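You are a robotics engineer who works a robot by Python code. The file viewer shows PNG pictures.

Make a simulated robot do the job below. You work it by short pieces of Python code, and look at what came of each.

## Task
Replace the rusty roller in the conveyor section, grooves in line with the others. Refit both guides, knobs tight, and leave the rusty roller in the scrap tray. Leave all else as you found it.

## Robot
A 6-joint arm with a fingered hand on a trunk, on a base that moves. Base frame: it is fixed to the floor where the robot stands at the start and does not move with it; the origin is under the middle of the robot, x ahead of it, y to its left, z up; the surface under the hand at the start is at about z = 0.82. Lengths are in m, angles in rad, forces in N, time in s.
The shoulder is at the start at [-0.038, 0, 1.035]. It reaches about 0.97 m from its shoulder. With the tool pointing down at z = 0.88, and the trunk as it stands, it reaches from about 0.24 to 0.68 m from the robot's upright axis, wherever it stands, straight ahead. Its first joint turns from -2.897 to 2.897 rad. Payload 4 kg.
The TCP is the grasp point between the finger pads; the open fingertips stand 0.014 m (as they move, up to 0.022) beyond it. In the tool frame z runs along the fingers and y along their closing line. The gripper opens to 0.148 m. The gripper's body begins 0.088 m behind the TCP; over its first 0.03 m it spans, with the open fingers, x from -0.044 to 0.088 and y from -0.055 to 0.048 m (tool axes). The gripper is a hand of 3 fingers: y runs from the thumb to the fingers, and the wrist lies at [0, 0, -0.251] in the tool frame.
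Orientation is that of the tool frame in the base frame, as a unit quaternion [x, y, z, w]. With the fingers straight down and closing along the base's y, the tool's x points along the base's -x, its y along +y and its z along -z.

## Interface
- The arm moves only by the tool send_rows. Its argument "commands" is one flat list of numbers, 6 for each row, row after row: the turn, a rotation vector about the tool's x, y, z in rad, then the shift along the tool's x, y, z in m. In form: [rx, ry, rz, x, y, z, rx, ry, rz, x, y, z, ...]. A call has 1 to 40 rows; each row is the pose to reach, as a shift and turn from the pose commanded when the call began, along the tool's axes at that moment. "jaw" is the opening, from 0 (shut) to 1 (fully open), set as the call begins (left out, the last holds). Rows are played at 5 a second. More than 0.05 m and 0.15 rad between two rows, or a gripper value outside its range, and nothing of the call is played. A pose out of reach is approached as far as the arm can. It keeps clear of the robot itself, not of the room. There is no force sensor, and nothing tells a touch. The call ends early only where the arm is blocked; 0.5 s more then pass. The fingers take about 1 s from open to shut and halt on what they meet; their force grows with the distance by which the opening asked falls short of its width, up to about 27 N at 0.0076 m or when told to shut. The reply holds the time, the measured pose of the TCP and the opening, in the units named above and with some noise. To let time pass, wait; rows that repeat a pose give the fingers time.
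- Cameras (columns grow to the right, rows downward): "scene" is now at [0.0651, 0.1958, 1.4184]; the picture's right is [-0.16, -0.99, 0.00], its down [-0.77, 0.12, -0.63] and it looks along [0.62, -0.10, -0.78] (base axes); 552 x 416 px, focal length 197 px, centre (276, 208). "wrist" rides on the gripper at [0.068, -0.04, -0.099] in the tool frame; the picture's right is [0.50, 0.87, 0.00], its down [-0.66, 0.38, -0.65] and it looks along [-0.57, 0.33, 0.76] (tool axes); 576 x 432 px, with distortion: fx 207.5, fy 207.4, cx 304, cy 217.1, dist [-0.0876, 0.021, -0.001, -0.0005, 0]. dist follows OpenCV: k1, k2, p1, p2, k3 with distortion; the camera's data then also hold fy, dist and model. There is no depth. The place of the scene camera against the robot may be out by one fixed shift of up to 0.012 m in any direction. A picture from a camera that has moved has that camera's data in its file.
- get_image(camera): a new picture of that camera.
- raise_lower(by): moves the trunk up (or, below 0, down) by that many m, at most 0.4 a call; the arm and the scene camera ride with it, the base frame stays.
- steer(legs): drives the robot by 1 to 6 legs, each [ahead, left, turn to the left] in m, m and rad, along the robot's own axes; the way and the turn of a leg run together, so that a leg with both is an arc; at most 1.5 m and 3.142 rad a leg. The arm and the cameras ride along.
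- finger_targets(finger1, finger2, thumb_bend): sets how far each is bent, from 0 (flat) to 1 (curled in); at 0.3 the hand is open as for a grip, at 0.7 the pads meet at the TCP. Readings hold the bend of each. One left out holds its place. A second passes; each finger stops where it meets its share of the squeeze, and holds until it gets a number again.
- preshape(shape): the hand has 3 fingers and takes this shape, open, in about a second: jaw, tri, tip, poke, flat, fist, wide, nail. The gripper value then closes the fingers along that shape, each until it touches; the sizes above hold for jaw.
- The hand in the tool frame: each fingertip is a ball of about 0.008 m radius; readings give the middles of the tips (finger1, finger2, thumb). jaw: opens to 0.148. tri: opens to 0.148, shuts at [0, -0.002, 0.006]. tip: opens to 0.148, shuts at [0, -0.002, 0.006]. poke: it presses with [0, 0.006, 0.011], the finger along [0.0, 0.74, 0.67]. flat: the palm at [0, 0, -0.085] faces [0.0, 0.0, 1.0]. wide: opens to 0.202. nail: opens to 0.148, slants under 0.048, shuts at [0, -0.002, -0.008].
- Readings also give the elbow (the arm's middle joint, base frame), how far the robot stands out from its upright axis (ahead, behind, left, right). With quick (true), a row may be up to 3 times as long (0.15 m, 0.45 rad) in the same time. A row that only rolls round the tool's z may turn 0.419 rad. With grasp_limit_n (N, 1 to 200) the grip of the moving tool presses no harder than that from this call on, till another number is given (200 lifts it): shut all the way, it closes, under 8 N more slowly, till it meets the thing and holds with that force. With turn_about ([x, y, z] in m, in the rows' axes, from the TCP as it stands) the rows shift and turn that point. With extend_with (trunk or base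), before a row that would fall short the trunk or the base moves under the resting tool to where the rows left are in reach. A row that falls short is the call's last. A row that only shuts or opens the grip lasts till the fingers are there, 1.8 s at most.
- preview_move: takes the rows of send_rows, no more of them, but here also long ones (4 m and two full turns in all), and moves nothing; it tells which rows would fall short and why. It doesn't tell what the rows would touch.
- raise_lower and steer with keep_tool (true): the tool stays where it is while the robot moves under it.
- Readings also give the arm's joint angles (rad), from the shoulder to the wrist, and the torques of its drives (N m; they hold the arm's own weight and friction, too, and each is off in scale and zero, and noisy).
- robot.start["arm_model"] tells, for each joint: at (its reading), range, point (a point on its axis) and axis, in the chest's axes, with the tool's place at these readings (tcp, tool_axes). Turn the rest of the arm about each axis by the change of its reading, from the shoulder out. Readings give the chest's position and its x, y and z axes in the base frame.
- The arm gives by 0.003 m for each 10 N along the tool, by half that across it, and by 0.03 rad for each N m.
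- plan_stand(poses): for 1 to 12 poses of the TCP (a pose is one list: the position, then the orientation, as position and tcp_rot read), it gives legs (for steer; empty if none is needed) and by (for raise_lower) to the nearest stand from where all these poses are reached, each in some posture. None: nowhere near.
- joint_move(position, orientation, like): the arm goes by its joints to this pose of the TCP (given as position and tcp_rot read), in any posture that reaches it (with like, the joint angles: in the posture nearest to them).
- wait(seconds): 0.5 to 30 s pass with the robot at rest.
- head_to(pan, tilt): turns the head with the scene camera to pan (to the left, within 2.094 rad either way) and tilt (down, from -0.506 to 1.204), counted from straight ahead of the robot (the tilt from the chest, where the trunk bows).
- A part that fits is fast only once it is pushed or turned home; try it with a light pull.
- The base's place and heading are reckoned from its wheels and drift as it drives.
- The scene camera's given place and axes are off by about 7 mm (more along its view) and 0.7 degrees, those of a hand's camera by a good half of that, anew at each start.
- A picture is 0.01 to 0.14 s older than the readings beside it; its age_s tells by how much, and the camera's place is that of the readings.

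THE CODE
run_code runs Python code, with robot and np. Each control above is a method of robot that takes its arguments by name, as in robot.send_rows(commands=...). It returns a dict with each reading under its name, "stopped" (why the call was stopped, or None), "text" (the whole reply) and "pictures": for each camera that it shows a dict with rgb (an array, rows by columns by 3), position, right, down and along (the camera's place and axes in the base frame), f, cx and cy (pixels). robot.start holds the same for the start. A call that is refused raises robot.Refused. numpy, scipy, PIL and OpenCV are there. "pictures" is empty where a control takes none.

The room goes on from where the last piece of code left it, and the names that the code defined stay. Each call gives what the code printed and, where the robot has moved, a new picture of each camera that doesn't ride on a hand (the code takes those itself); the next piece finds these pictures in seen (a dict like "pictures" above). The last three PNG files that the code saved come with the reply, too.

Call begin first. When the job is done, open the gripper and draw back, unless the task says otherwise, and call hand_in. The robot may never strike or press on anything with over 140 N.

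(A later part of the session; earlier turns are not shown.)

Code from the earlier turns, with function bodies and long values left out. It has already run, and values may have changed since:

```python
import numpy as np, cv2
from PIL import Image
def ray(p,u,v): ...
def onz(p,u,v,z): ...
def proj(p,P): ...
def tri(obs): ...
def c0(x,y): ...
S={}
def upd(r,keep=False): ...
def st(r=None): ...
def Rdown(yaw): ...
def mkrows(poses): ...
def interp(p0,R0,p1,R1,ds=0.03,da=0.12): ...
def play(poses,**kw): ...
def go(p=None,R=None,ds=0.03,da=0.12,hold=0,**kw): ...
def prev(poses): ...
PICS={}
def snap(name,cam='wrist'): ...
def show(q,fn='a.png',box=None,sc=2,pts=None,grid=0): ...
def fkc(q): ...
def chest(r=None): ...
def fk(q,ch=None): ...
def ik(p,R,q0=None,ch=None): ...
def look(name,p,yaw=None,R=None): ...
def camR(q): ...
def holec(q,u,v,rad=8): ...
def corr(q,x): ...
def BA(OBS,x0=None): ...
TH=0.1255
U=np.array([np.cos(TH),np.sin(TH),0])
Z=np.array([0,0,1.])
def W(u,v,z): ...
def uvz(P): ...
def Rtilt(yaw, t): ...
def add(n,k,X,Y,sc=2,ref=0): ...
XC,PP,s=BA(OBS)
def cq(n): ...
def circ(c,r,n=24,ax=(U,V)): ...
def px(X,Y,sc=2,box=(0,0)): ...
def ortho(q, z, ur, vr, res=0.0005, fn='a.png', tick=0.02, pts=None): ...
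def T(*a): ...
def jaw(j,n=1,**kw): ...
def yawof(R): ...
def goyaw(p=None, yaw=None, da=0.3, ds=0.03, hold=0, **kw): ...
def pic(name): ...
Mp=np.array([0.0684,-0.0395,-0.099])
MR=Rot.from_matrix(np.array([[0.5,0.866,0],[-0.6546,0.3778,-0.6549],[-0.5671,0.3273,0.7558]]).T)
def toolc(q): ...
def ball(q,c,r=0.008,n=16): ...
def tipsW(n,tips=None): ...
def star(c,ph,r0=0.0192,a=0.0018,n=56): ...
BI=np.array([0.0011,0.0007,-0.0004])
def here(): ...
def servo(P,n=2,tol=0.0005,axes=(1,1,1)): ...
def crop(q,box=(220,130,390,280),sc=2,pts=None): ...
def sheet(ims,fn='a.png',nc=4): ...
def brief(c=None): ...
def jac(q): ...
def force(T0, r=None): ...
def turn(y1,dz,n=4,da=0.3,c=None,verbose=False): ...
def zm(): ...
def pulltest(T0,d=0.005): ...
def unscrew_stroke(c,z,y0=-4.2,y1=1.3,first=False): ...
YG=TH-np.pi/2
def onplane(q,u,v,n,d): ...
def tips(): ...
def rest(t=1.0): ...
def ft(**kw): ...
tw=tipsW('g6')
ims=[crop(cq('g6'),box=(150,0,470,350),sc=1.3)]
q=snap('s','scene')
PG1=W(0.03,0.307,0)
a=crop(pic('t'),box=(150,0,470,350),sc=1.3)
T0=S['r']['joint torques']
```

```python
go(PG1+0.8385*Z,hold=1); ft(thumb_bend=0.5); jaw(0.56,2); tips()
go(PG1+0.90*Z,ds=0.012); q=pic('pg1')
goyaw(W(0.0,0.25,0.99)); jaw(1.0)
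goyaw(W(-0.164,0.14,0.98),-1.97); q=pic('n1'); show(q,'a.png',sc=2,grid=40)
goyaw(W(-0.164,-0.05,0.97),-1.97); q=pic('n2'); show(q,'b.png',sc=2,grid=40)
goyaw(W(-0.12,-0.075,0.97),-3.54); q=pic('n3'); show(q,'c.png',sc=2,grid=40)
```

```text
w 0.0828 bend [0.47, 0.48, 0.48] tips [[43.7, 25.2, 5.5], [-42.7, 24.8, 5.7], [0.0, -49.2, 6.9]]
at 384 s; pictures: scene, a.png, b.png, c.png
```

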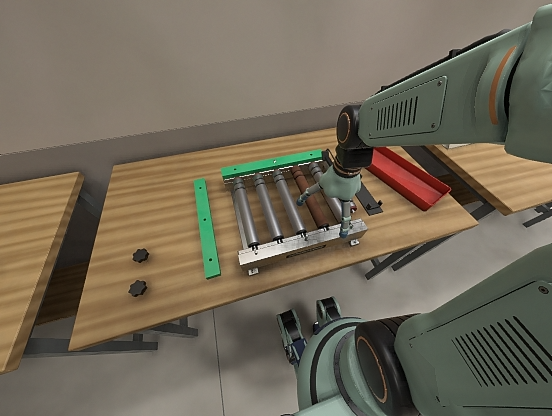

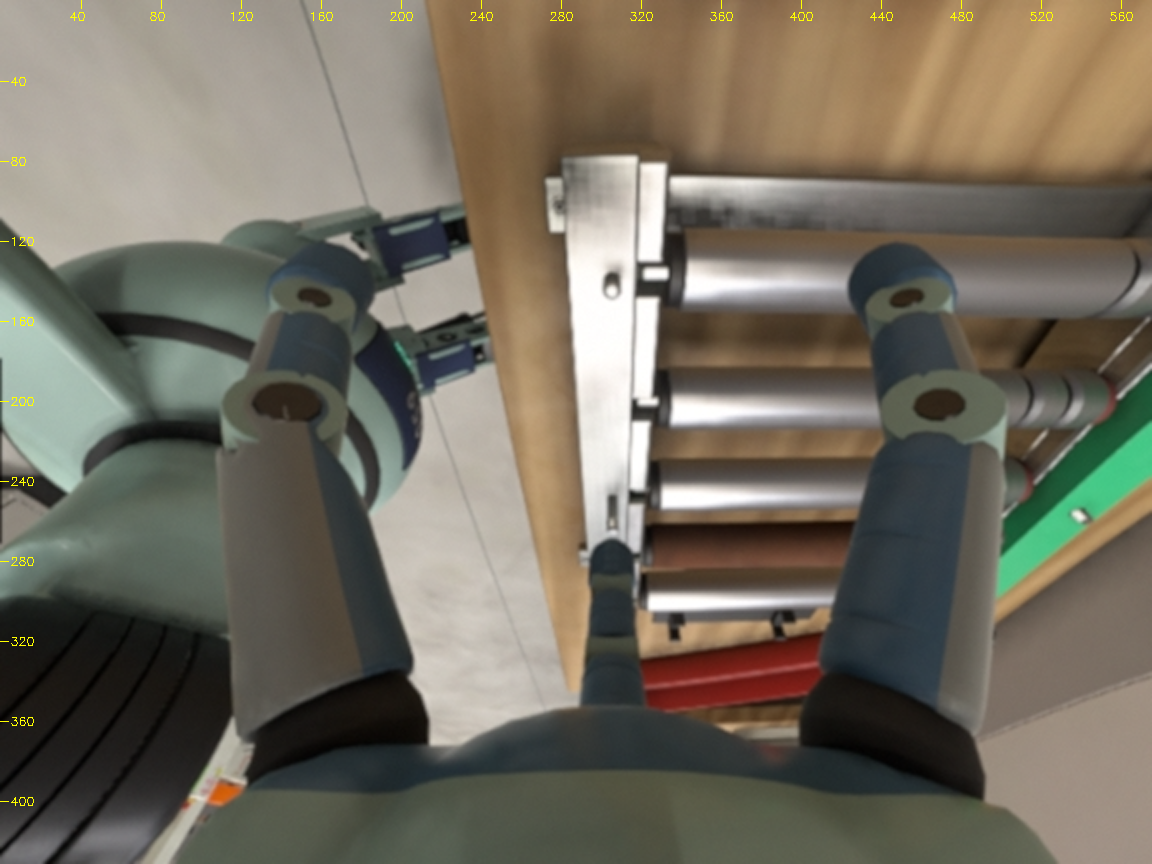

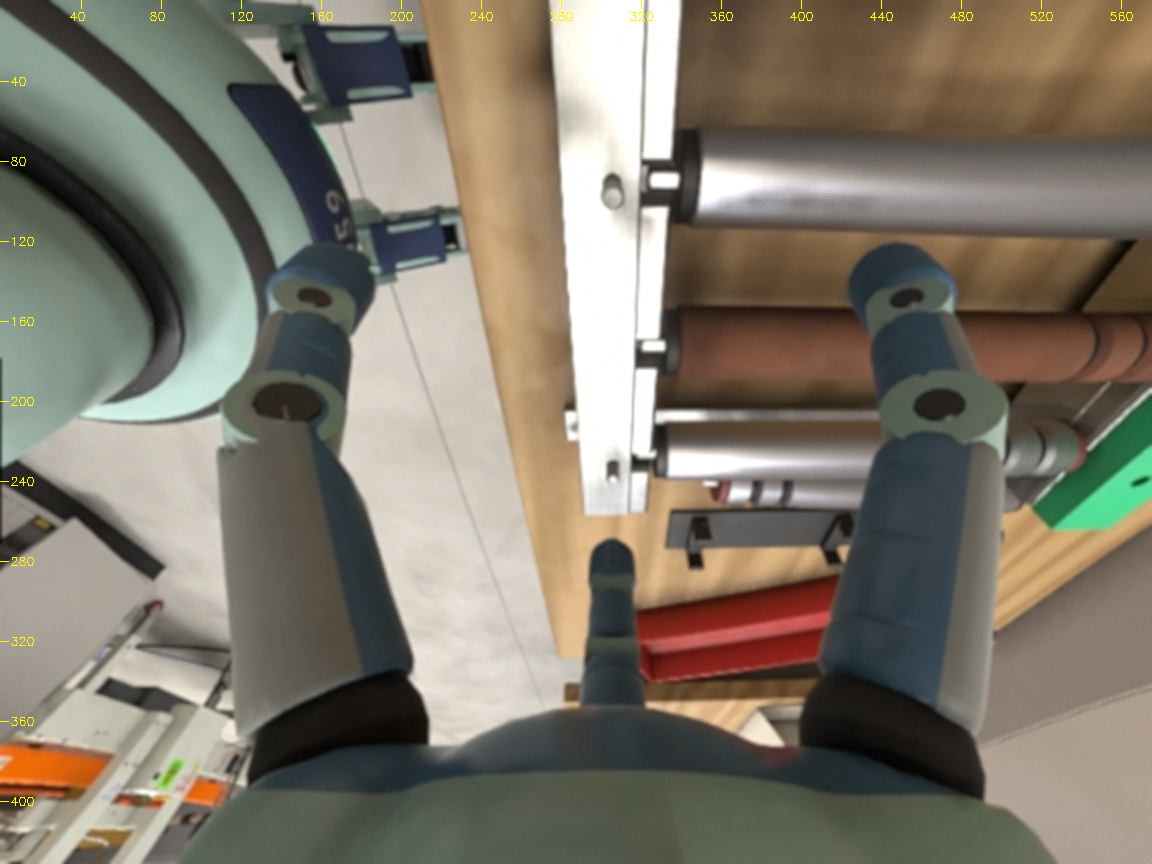

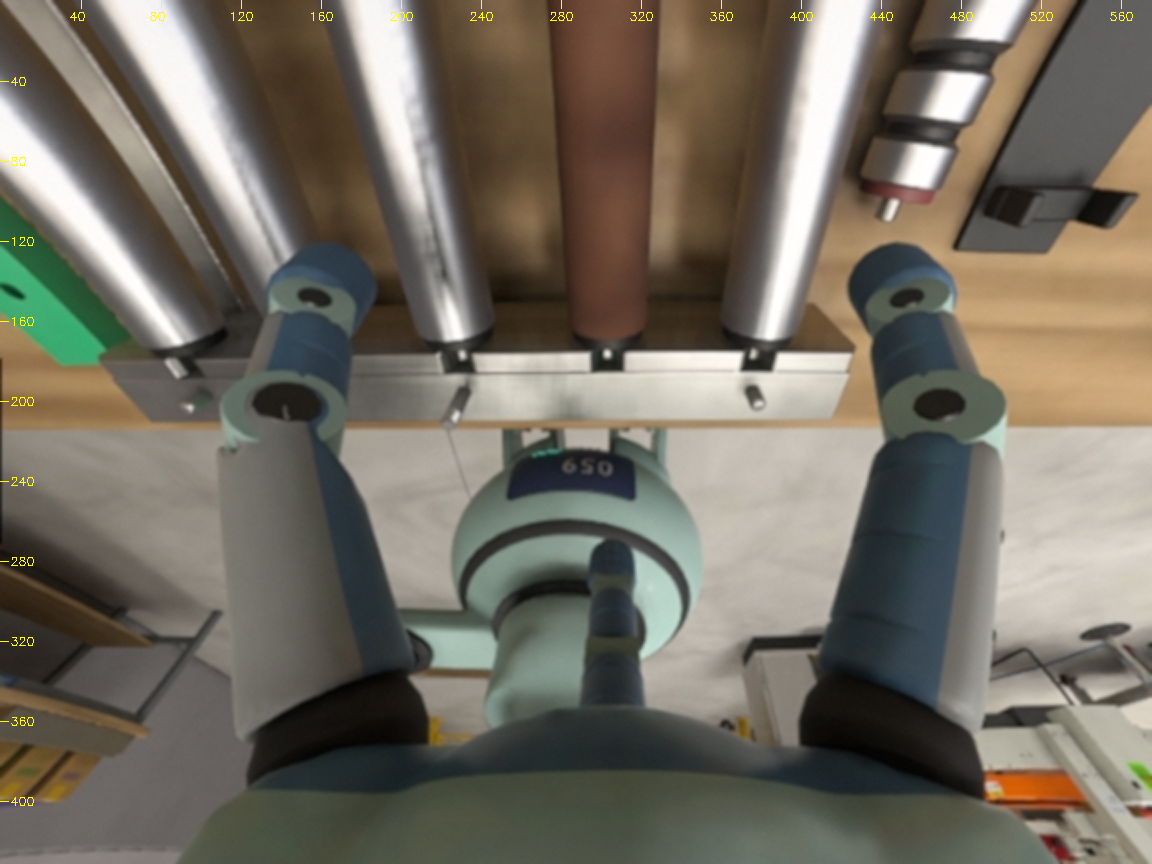

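```python
goyaw(W(-0.164,-0.075,0.94),-3.54); q=pic('n4')
goyaw(W(-0.164,-0.075,0.97),-3.54); goyaw(W(-0.15,-0.10,0.95),-1.97); q=pic('n5')
a=show(cq('n4'),None,box=(240,90,460,190),sc=6,grid=10)
b=show(cq('n5'),None,box=(240,100,460,240),sc=6,grid=10)
Image.fromarray(np.vstack([a,b])).save('a.png')
ims=[ortho(cq(n),0.890,(-0.19,-0.12),(-0.21,0.03),res=0.0002,fn=None,tick=0.01) for n in ['n2','n3','n4','n5']]
sheet(ims,'b.png',nc=1)
```

```text
at 390 s; pictures: scene, a.png, b.png
```

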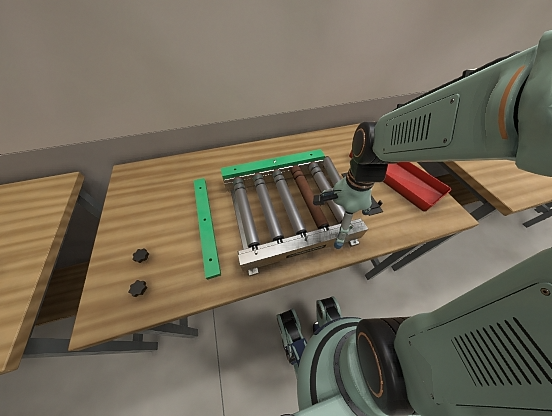

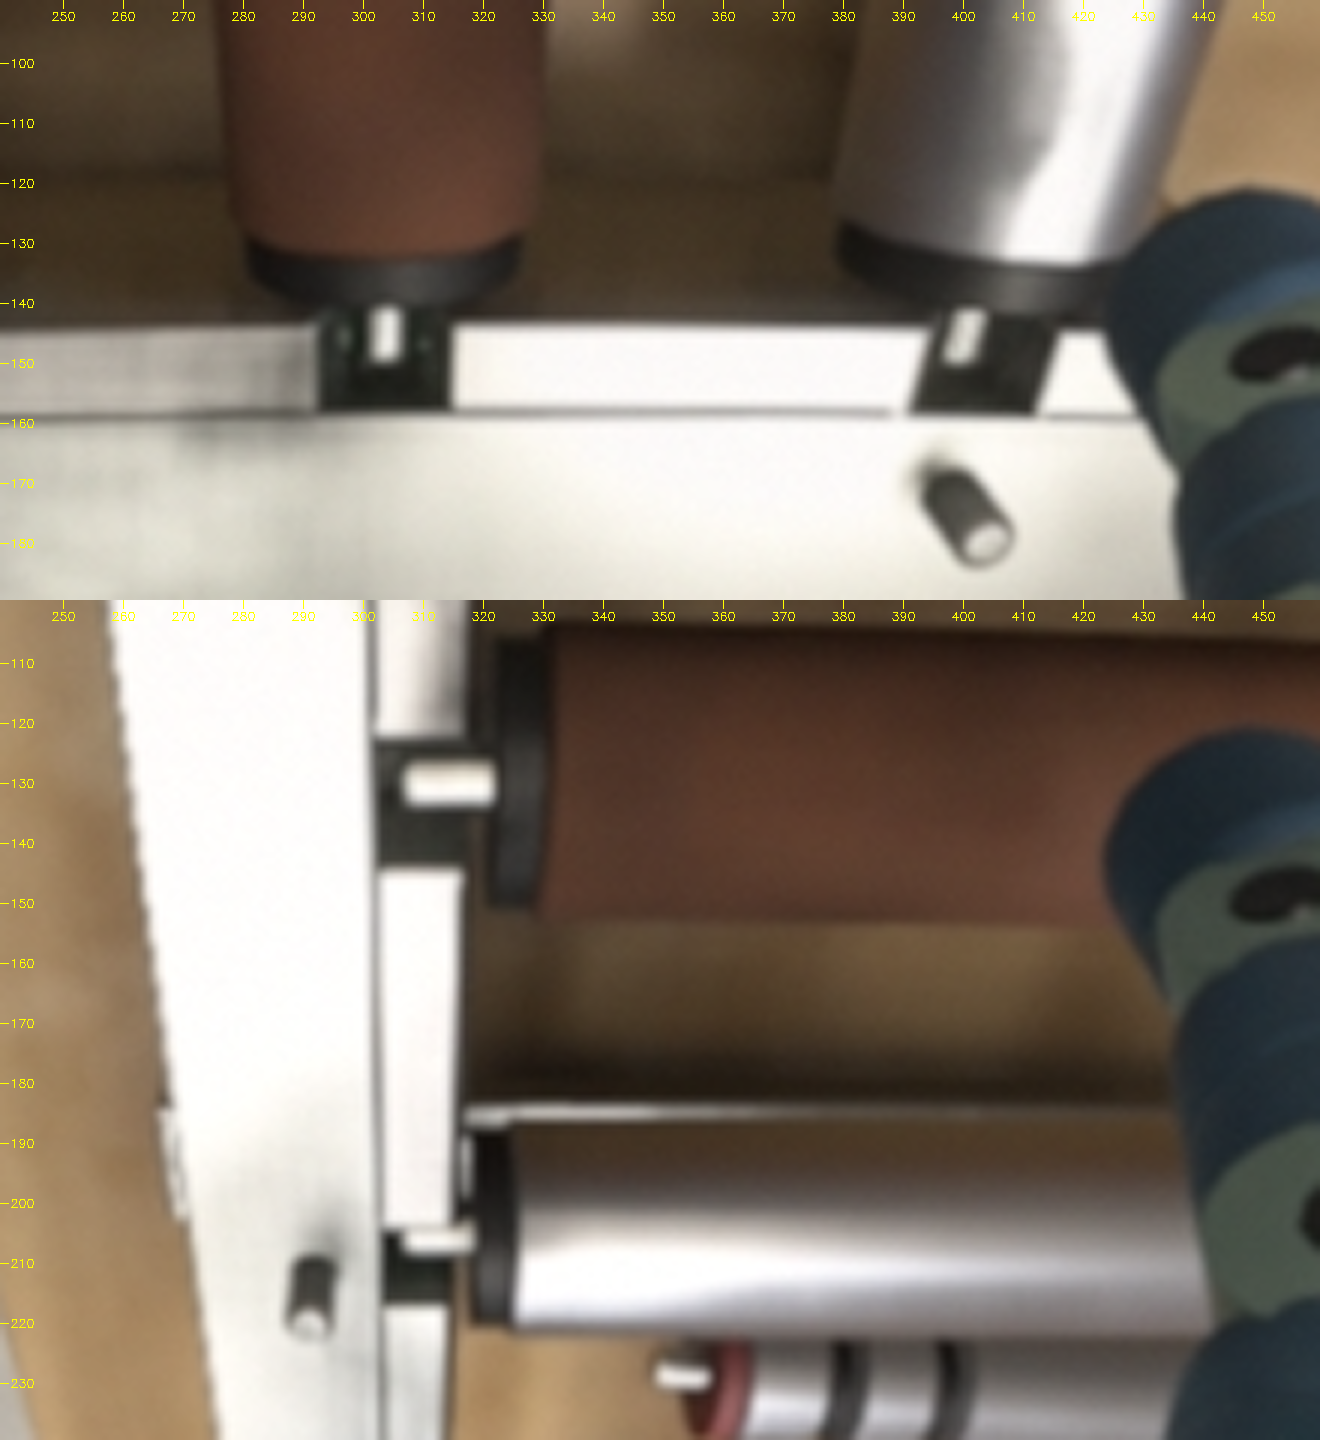

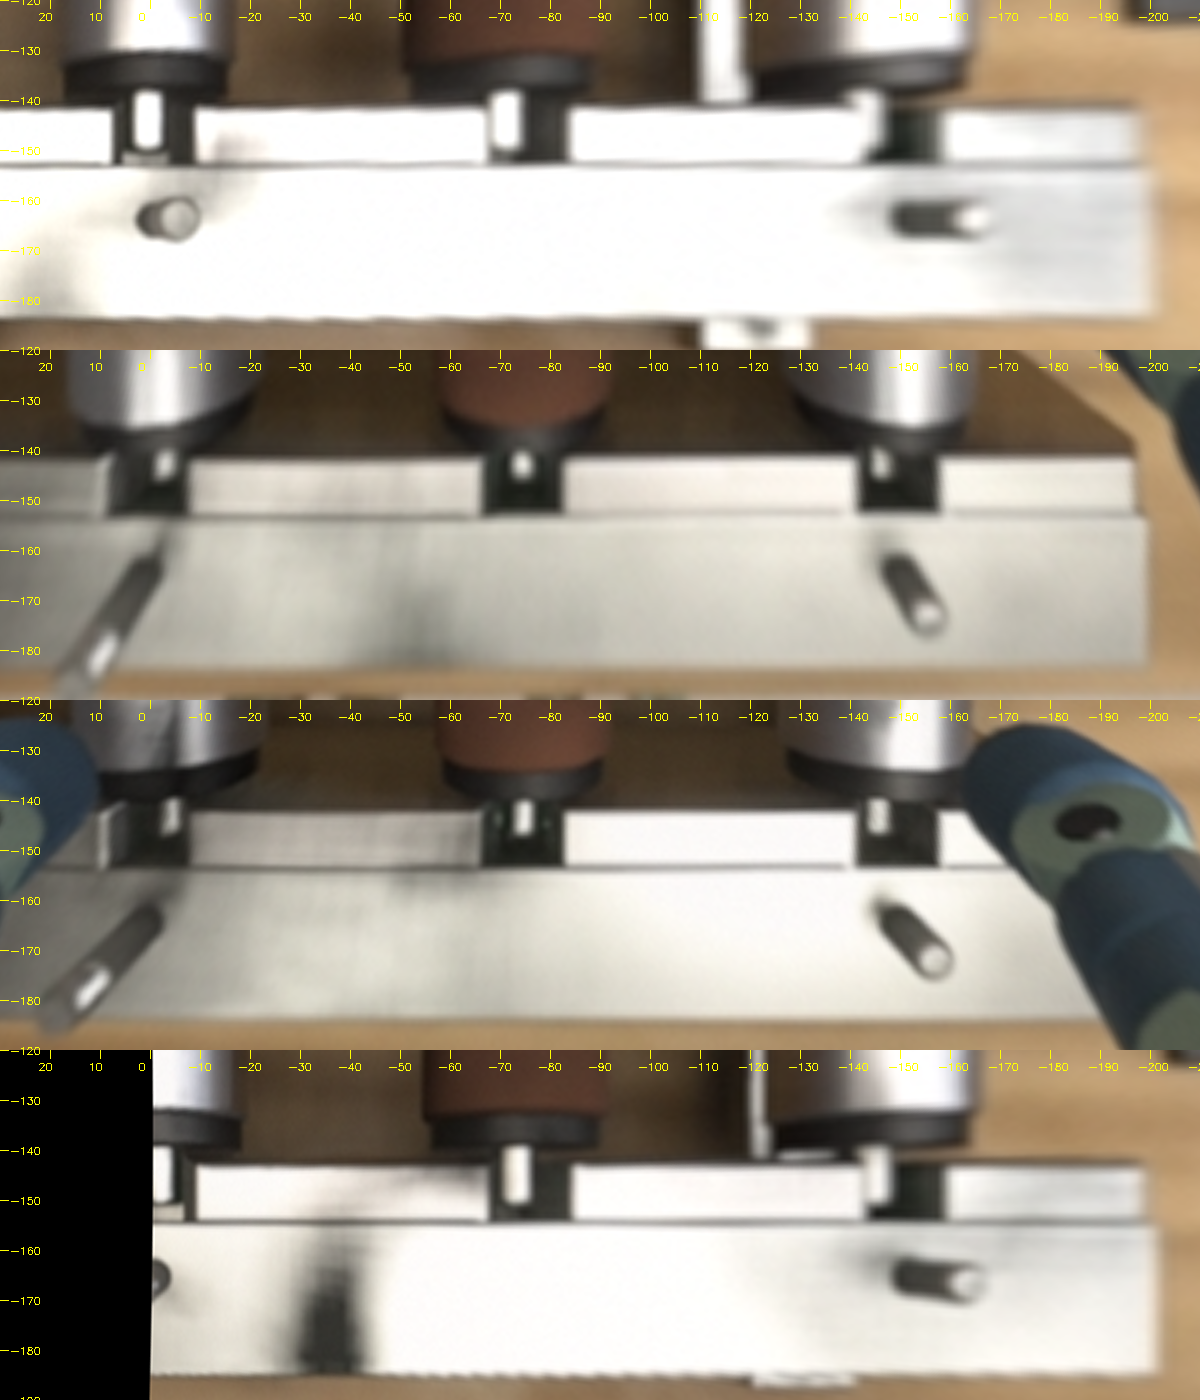

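```python
print('pin top',uvz(tri([(cq('n4'),403.5,179.5),(cq('n5'),291.3,220.3),(cq('n3'),*px(758,403)),(cq('n2'),*px(614,478))])[0]))
goyaw(W(-0.1,-0.05,0.99),YG); jaw(0.56)
GF=W(0.1638+0.0093,-0.022,0); BF=np.array([0.0016,0.0012,-0.0004])
goyaw(GF+BF+0.98*Z); go(GF+BF+0.94*Z); q=pic('h1'); tw=tipsW('h1'); print(uvz(tw)); tl=tw.copy(); tl[:,2]=0.902
a=crop(q,box=(170,100,470,330),sc=2,pts=tl)
go(GF+BF+0.92*Z,ds=0.01); T0=S['r']['joint torques']; go(GF+BF+0.909*Z,ds=0.004,hold=1); print(force(T0)); T0=S['r']['joint torques']; q=pic('h2'); print(uvz(tipsW('h2')))
sheet([a,crop(q,box=(170,100,470,330),sc=2)])
```

```text
pin top [-0.1638 -0.1497  0.9036]
[[ 0.1957  0.0225  0.9349]
 [ 0.1966 -0.0628  0.934 ]
 [ 0.1234 -0.0199  0.934 ]]
[0.4 0.3 0.7]
[[ 0.1972  0.0213  0.9028]
 [ 0.1982 -0.064   0.9021]
 [ 0.125  -0.0211  0.902 ]]
at 399 s; pictures: scene, a.png
```

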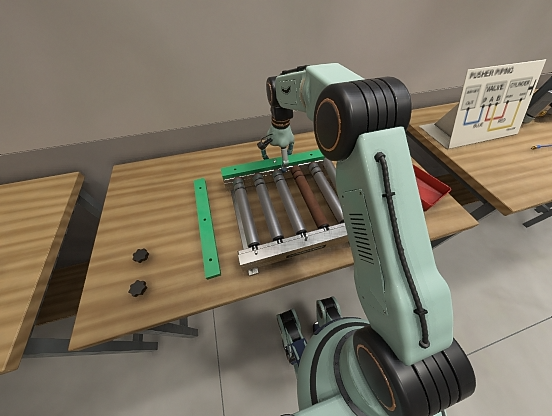

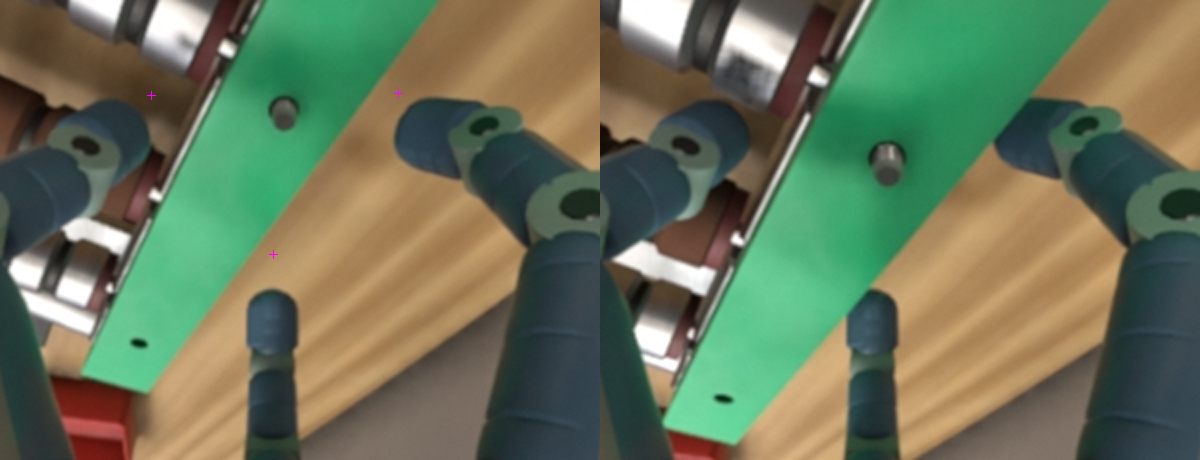

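```python
ft(finger1=0.55,finger2=0.55,thumb_bend=0.5); ft(finger1=0.565,finger2=0.565); tips(); print(force(T0))
go(S['p']-0.002*U,hold=1); print(force(T0))
ft(thumb_bend=0.62); rest(); tips(); print(force(T0))
ims=[crop(pic('h3'),box=(150,0,470,350),sc=1.3)]
for i,dz in enumerate([0.004,0.006,0.008,0.012,0.015]):
    go(S['p']+dz*Z,ds=0.003,hold=1); tips(); print(force(T0),uvz(S['pm']),uvz(S['p'])); ims.append(crop(pic('hl%d'%i),box=(150,0,470,350),sc=1.3))
    if abs(force(T0)[2])>12: break
sheet(ims,nc=3)
q=snap('s','scene'); show(q,'b.png',box=(200,110,350,210),sc=7)
```

```text
w 0.0538 bend [0.56, 0.56, 0.5] tips [[28.3, 17.2, 6.3], [-30.0, 17.6, 6.6], [-0.1, -45.2, 5.1]]
[-4.4 -0.7  0. ]
[-6.4 -0.6 -0.7]
w 0.0461 bend [0.55, 0.56, 0.58] tips [[29.3, 18.2, 5.5], [-28.9, 19.1, 5.6], [-0.1, -33.8, 8.4]]
[-2.4 -0.1 -1.2]
w 0.0462 bend [0.56, 0.56, 0.58] tips [[28.2, 17.6, 5.6], [-29.0, 18.1, 6.1], [-0.6, -35.5, 7.1]]
[-1.4 -0.3  2.7] [ 0.1726 -0.0214  0.9103] [ 0.1728 -0.021   0.9126]
w 0.0462 bend [0.56, 0.56, 0.58] tips [[28.2, 17.6, 5.6], [-29.0, 18.1, 6.1], [-0.6, -35.5, 7.1]]
[-0.9 -0.   2.5] [ 0.1736 -0.0221  0.9168] [ 0.1728 -0.021   0.9186]
w 0.0462 bend [0.56, 0.56, 0.58] tips [[28.2, 17.6, 5.6], [-29.0, 18.1, 6.1], [-0.6, -35.5, 7.1]]
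[-0.7 -0.1  2.1] [ 0.1733 -0.0221  0.9266] [ 0.1728 -0.021   0.9266]
w 0.0462 bend [0.56, 0.56, 0.58] tips [[28.2, 17.6, 5.6], [-29.0, 18.1, 6.1], [-0.6, -35.5, 7.1]]
[-0.7 -0.2  2.5] [ 0.1721 -0.022   0.9382] [ 0.1728 -0.021   0.9386]
w 0.0462 bend [0.56, 0.56, 0.58] tips [[28.2, 17.6, 5.6], [-29.0, 18.1, 6.1], [-0.6, -35.5, 7.1]]
[-0.5 -0.2  2.4] [ 0.1744 -0.0222  0.9536] [ 0.1728 -0.021   0.9536]
at 413 s; pictures: scene, a.png, b.png
```

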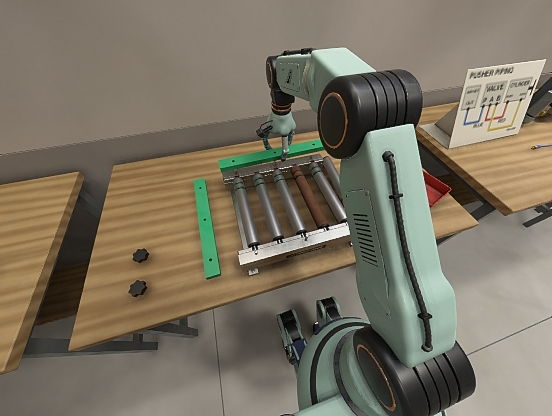

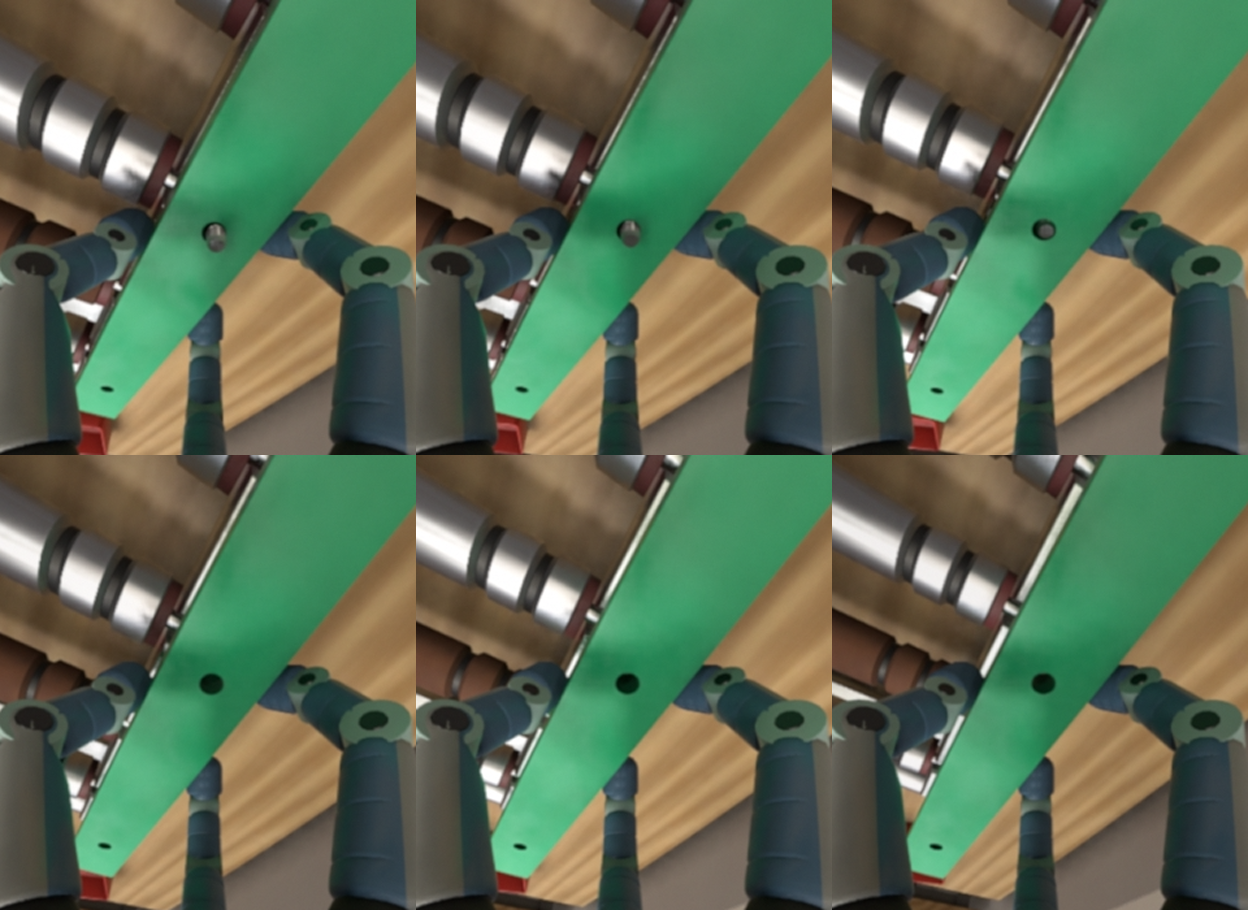

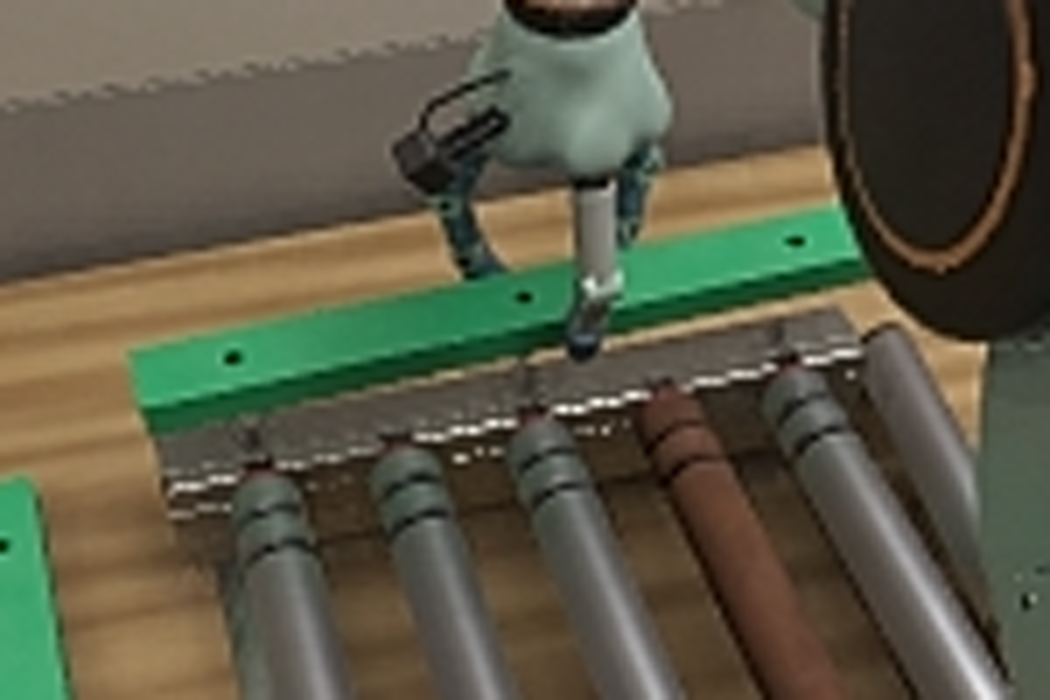

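```python
go(S['p']+0.03*Z,ds=0.01)
goyaw(W(0.07,0.15,0.985),YG+0.6,ds=0.02,da=0.08); goyaw(W(0.04,0.32,0.97),TH,ds=0.02,da=0.08); tips()
PG2=W(0.04,0.405,0)
go(PG2+0.92*Z,ds=0.015);go(PG2+0.87*Z,ds=0.015); a=crop(pic('t'),box=(150,0,470,350),sc=1.3)
go(PG2+0.848*Z,ds=0.005,hold=1); T0=S['r']['joint torques']
for z in [0.845,0.842,0.840,0.838,0.8365,0.835,0.8335]:
    go(PG2+z*Z,hold=1); F=force(T0); print(z,round(zm(),4),F)
    if F[2]<-4.5: break
tips(); sheet([a,crop(pic('t'),box=(150,0,470,350),sc=1.3)])
```

```text
w 0.0461 bend [0.56, 0.56, 0.58] tips [[28.2, 17.6, 5.6], [-28.1, 17.4, 5.5], [-0.3, -36.5, 8.4]]
0.845 0.8441 [ 0.3 -0.1 -0.6]
0.842 0.8415 [ 0.2 -0.  -0.8]
0.84 0.8396 [ 0.4  0.  -1. ]
0.838 0.8378 [ 0.7  0.3 -2.3]
0.8365 0.8369 [ 0.5 -0.2 -5.1]
w 0.0454 bend [0.56, 0.56, 0.58] tips [[29.0, 16.2, 6.3], [-28.1, 17.4, 5.5], [-0.3, -36.5, 8.4]]
at 427 s; pictures: scene, a.png
```

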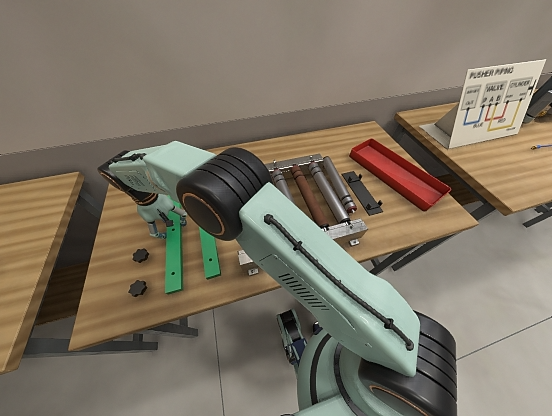

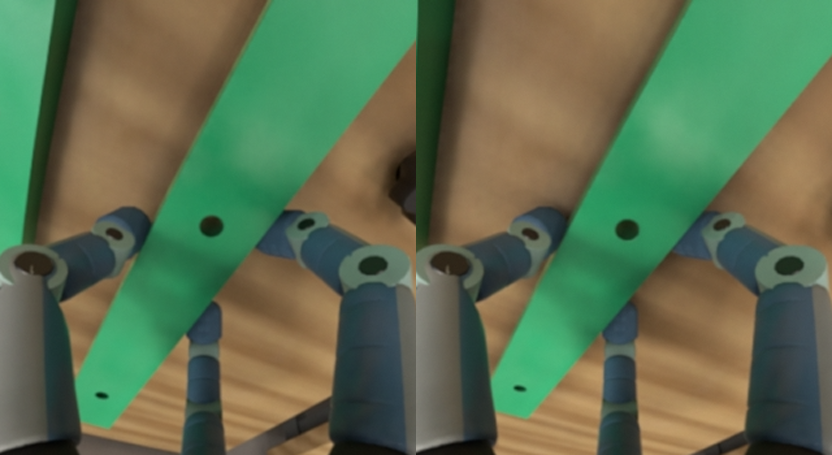

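```python
go(PG2+0.8378*Z,hold=1); ft(thumb_bend=0.5); jaw(0.54,2); tips()
go(PG2+0.90*Z,ds=0.012); q=pic('pg2')
goyaw(W(0.03,0.33,0.97)); goyaw(W(0.1,0.15,0.99),-0.4); jaw(1.0)
goyaw(W(0.164,0.10,0.97),-0.4); q=pic('m1')
goyaw(W(0.164,-0.075,0.96),-0.4); q=pic('m2'); show(q,'a.png',sc=2,grid=40)
goyaw(W(0.164,-0.05,0.97),-1.97); q=pic('m3')
ims=[ortho(cq(n),0.8905,(0.12,0.19),(-0.21,0.21),res=0.0003,fn=None,tick=0.01) for n in ['m1','m2','m3']]
sheet(ims,'b.png',nc=1)
goyaw(W(0.03,-0.30,1.03),-1.97); q=pic('m4'); show(q,'c.png',sc=2,grid=40)
```

```text
w 0.0797 bend [0.49, 0.48, 0.48] tips [[40.5, 23.5, 5.9], [-41.7, 23.9, 5.7], [-0.3, -48.1, 6.2]]
at 446 s; pictures: scene, a.png, b.png, c.png
```

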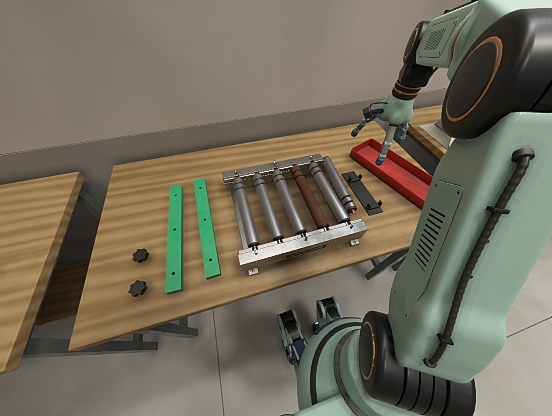

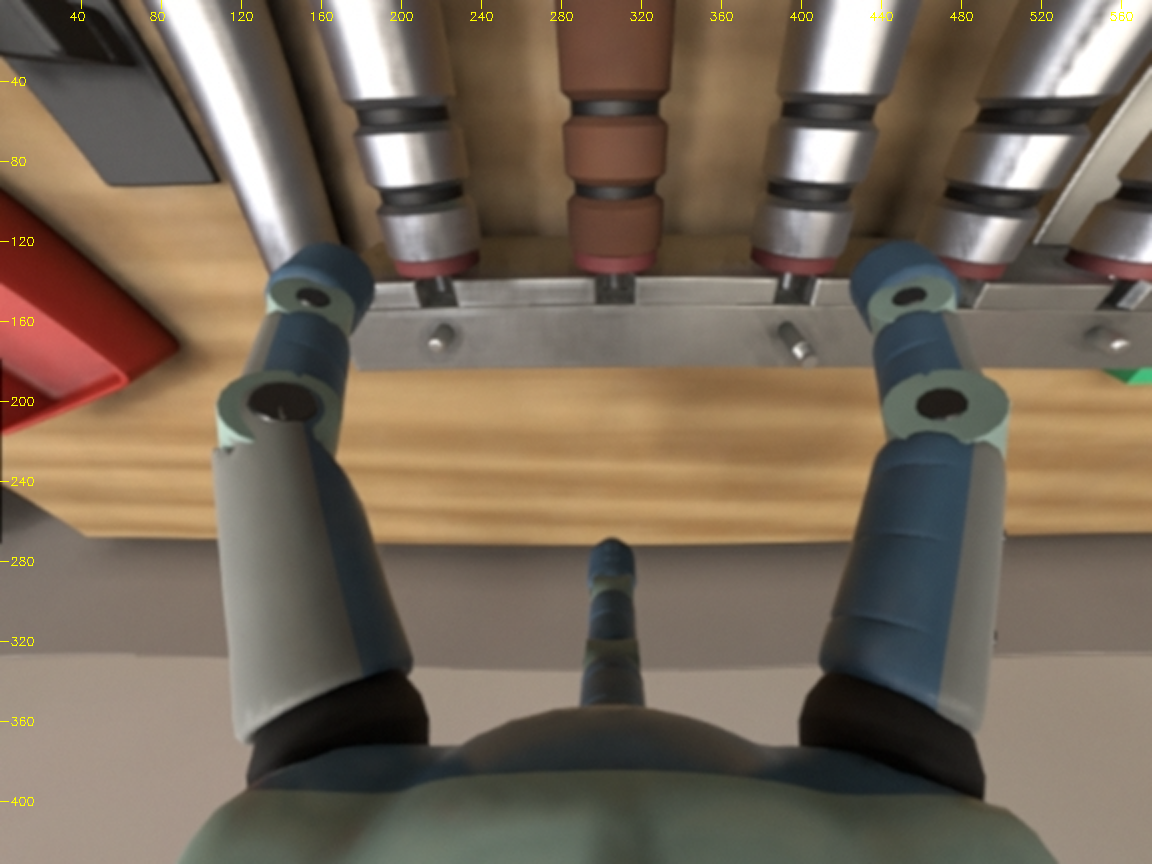

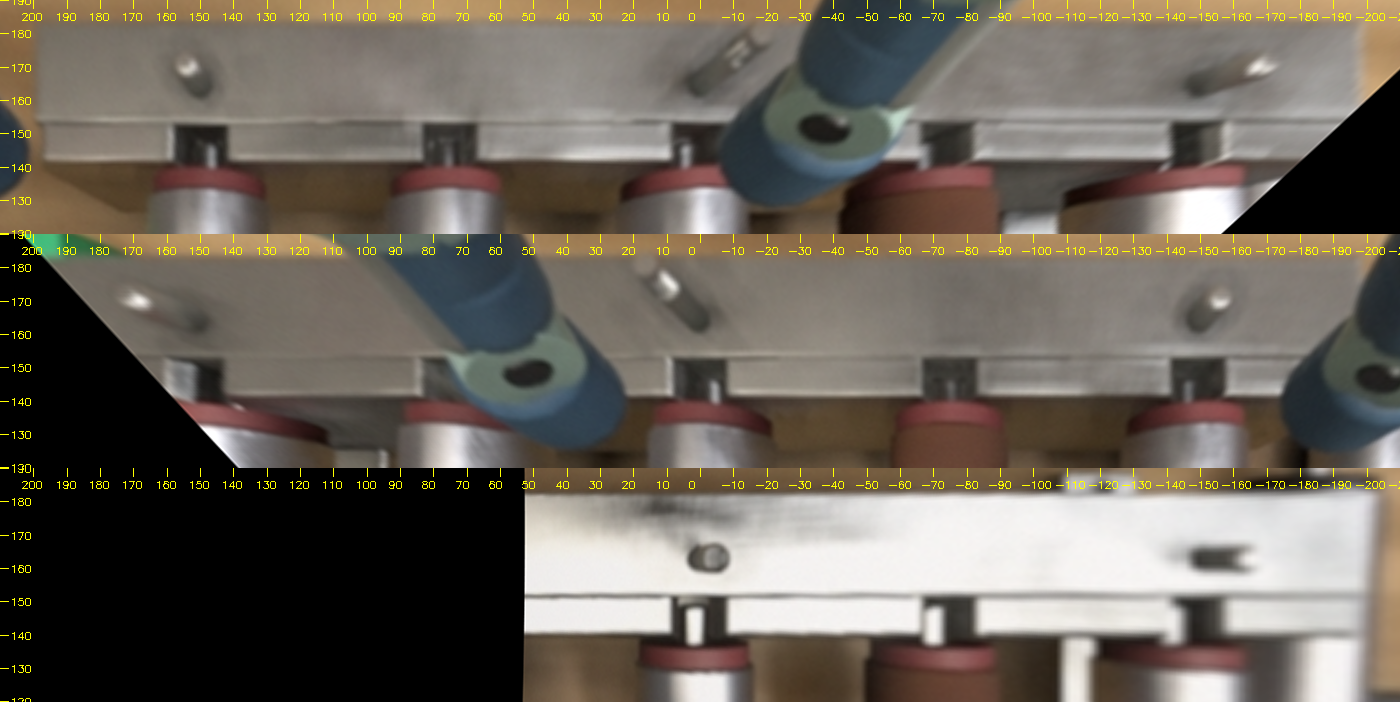

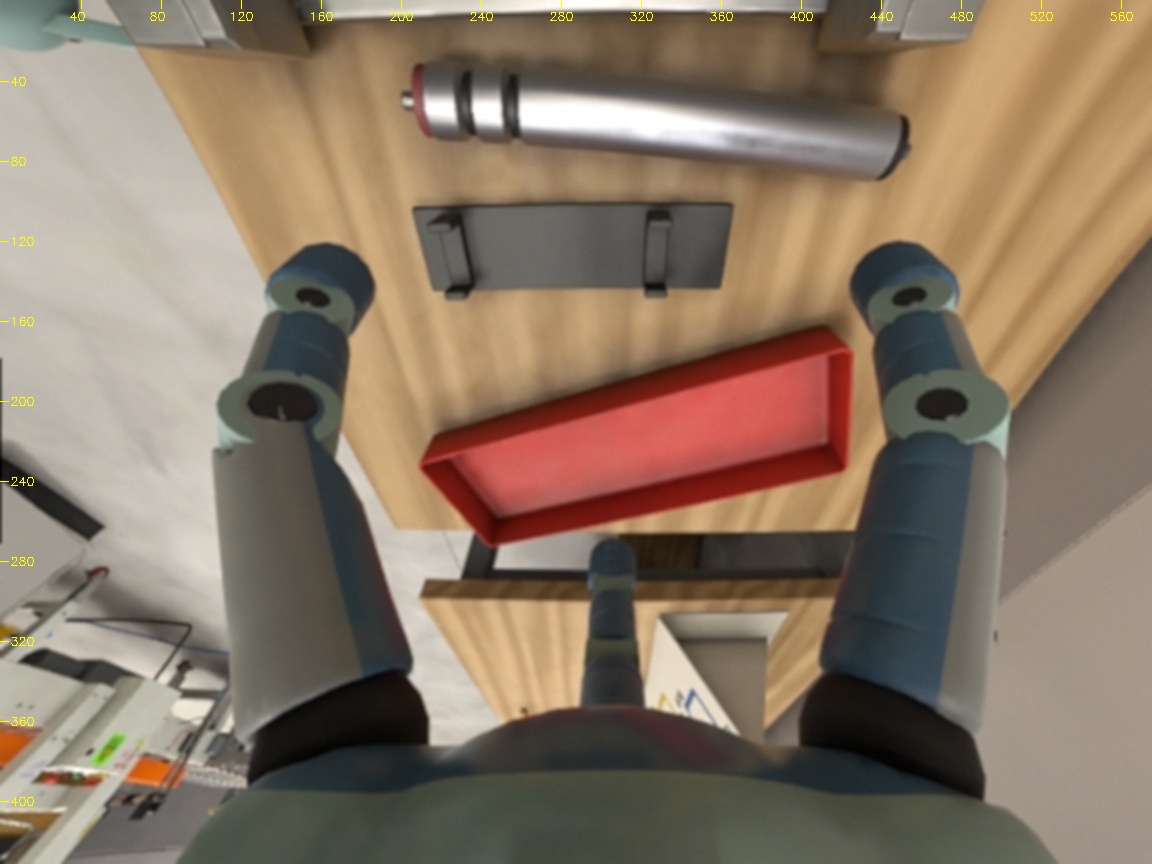

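```python
print(T(('m4',420,466),('w7',427,607)),T(('m4',490,547),('w7',472,643)),T(('m4',846,468),('w7',681,611),('w8',100,395),('w1',190,371)))
goyaw(W(0.03,-0.42,1.0),-2.3); q=pic('m5'); show(q,'a.png',sc=2,grid=40); st()
a=ortho(cq('m4'),0.86,(-0.2,0.3),(-0.68,-0.18),res=0.001,fn=None,tick=0.04); b=ortho(cq('m5'),0.86,(-0.2,0.3),(-0.68,-0.18),res=0.001,fn=None,tick=0.04)
sheet([a,b],'b.png')
```

```text
(array([-0.1514, -0.4934,  0.8568]), [0.002, 0.002]) (array([-0.1091, -0.621 ,  0.8587]), [0.0022, 0.0022]) (array([ 0.2474, -0.4948,  0.8601]), [0.0009, 0.0014, 0.0013, 0.0013])
t 447.1 stop None pos [0.5964, -0.2751, 1.002] q [0.912, 0.409, 0.001, -0.001] w 0.1473 bend [0.3, 0.3, 0.31] 
  J [0.724, 0.593, 0.0, 1.047, 0.126, 1.363, 0.11] T [1.92, -21.04, 0.05, -7.51, -0.08, 0.08, 0.03] base [0.1047, 0.0558, 0.12] trunk [-0.185, 0.131]
at 448 s; pictures: scene, a.png, b.png
```

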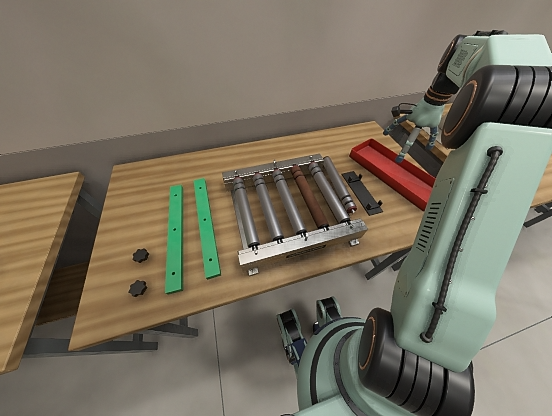

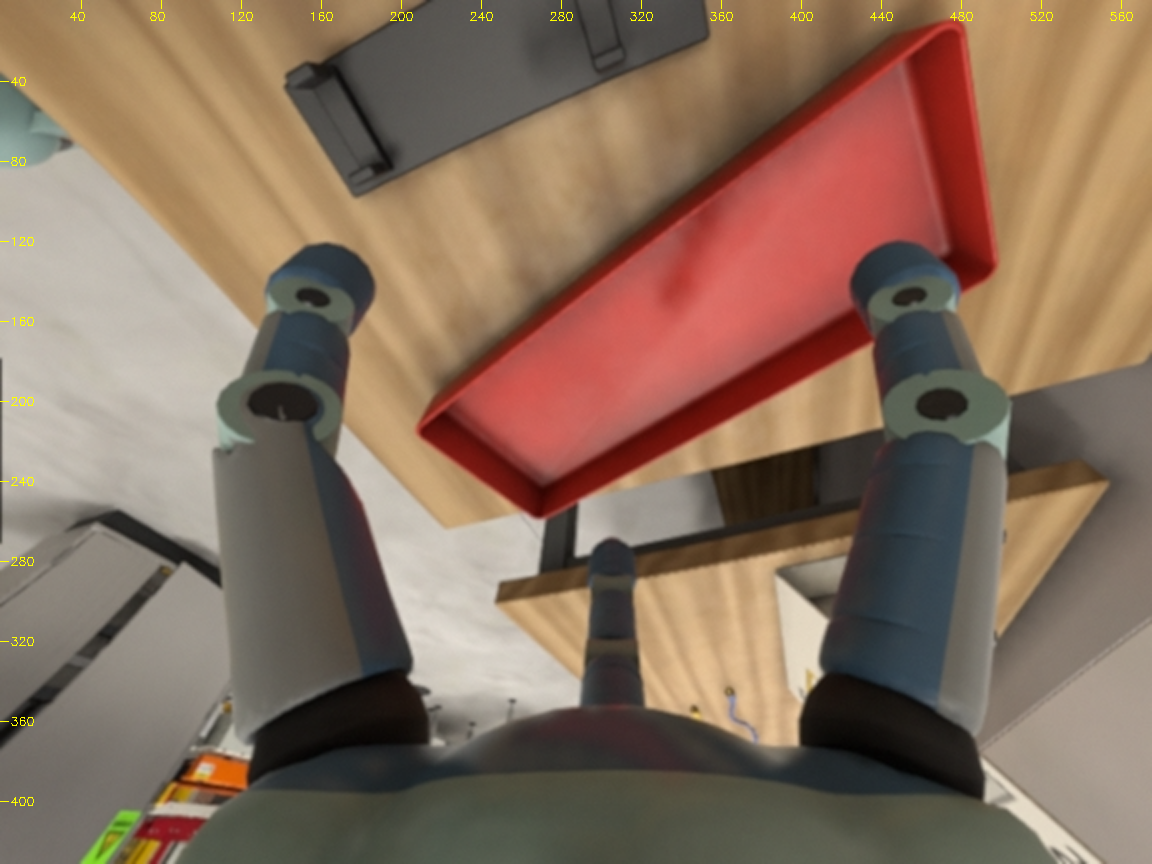

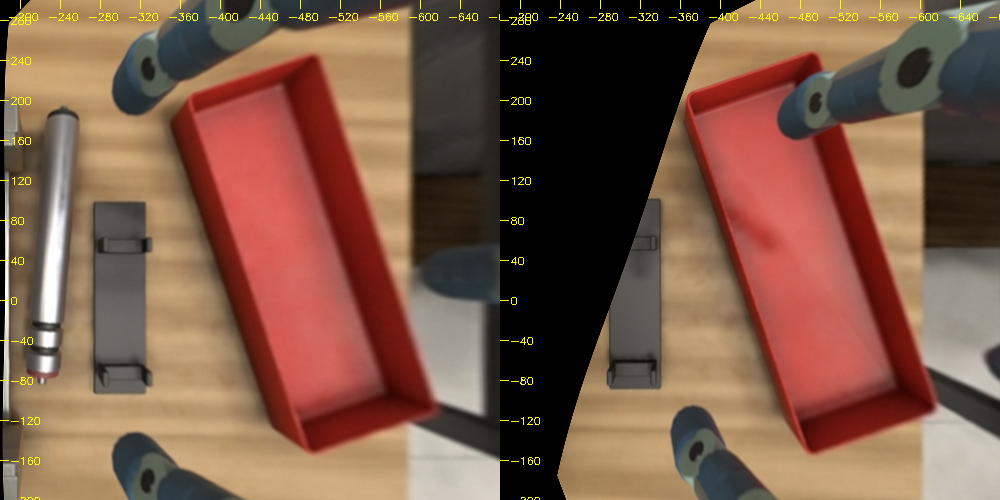

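```python
def toolcam():
    q=dict(PICS['w1']); R=MR.as_matrix(); q['position']=Mp.copy(); q['right'],q['down'],q['along']=R.T; return corr(q,XC)
TC=toolcam()
def ontool(u,v,n,d):
    o,r=ray(TC,u,v); n=np.array(n,float); return o+r*(d-o@n)/(r@n)
for name,pts in [('open',[(157.5,148),(144,201)]),('0.6',[(209.5,170.5),(143.5,201)]),('g6 thumb0.59',[(241,180.5),(177,203)]),('knob',[(249,187),(180,203)])]:
    print(name,[ontool(u,v,[1,0,0],0.010) for u,v in pts])
TRc=W(0.035,-0.495,0); YT=TH+0.333
for z in [0.85,0.9,0.95,0.98]: print(z,ik(TRc+z*Z,Rdown(YT)))
```

```text
open [array([ 0.01  , -0.0767, -0.0181]), array([ 0.01  , -0.0654, -0.0476])]
0.6 [array([ 0.01  , -0.0547, -0.0177]), array([ 0.01  , -0.0655, -0.0477])]
g6 thumb0.59 [array([ 0.01  , -0.0408, -0.0147]), array([ 0.01  , -0.057 , -0.0431])]
knob [array([ 0.01  , -0.0364, -0.0169]), array([ 0.01  , -0.0562, -0.0426])]
0.85 (array([ 0.771 ,  0.9115,  0.    ,  0.8942,  0.1378,  1.2056, -2.7182]), np.float64(3.6566642200690926e-09))
0.9 (array([ 0.7807,  0.867 ,  0.    ,  0.8375,  0.1346,  1.3073, -2.7137]), np.float64(8.684186858742255e-09))
0.95 (array([ 0.7907,  0.8441,  0.    ,  0.7391,  0.1326,  1.4288, -2.7073]), np.float64(5.570833214817674e-13))
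0.98 (array([ 0.7967,  0.8458,  0.    ,  0.6501,  0.1322,  1.516 , -2.7018]), np.float64(3.7809047542162986e-10))
at 448 s; pictures: none, as the robot has not moved
```

```python
RR=W(0,-0.075+0.007,0)
goyaw(W(0.0,-0.25,1.0),-1.0); goyaw(RR+BI+0.97*Z,TH); jaw(0.53,grasp_limit_n=15)
go(RR+BI+0.92*Z,ds=0.015); q=pic('r1'); tw=tipsW('r1'); print(uvz(tw)); tl=tw.copy(); tl[:,2]=0.876
a=crop(q,box=(170,80,470,330),sc=2,pts=tl); T0=S['r']['joint torques']
go(RR+BI+0.90*Z,ds=0.005,hold=1); print(force(T0))
go(RR+BI+0.8825*Z,ds=0.004,hold=1); print(force(T0)); T0=S['r']['joint torques']; q=pic('r2'); print(uvz(tipsW('r2')))
sheet([a,crop(q,box=(170,80,470,330),sc=2)])
```

```text
[[-0.0398 -0.0459  0.9123]
 [ 0.0413 -0.0472  0.9121]
 [-0.0008 -0.1167  0.913 ]]
[-0.3 -0.2  0.1]
[-0.3 -0.1  1. ]
[[-0.0405 -0.0452  0.8752]
 [ 0.0406 -0.0466  0.8749]
 [-0.0015 -0.116   0.8761]]
at 459 s; pictures: scene, a.png
```

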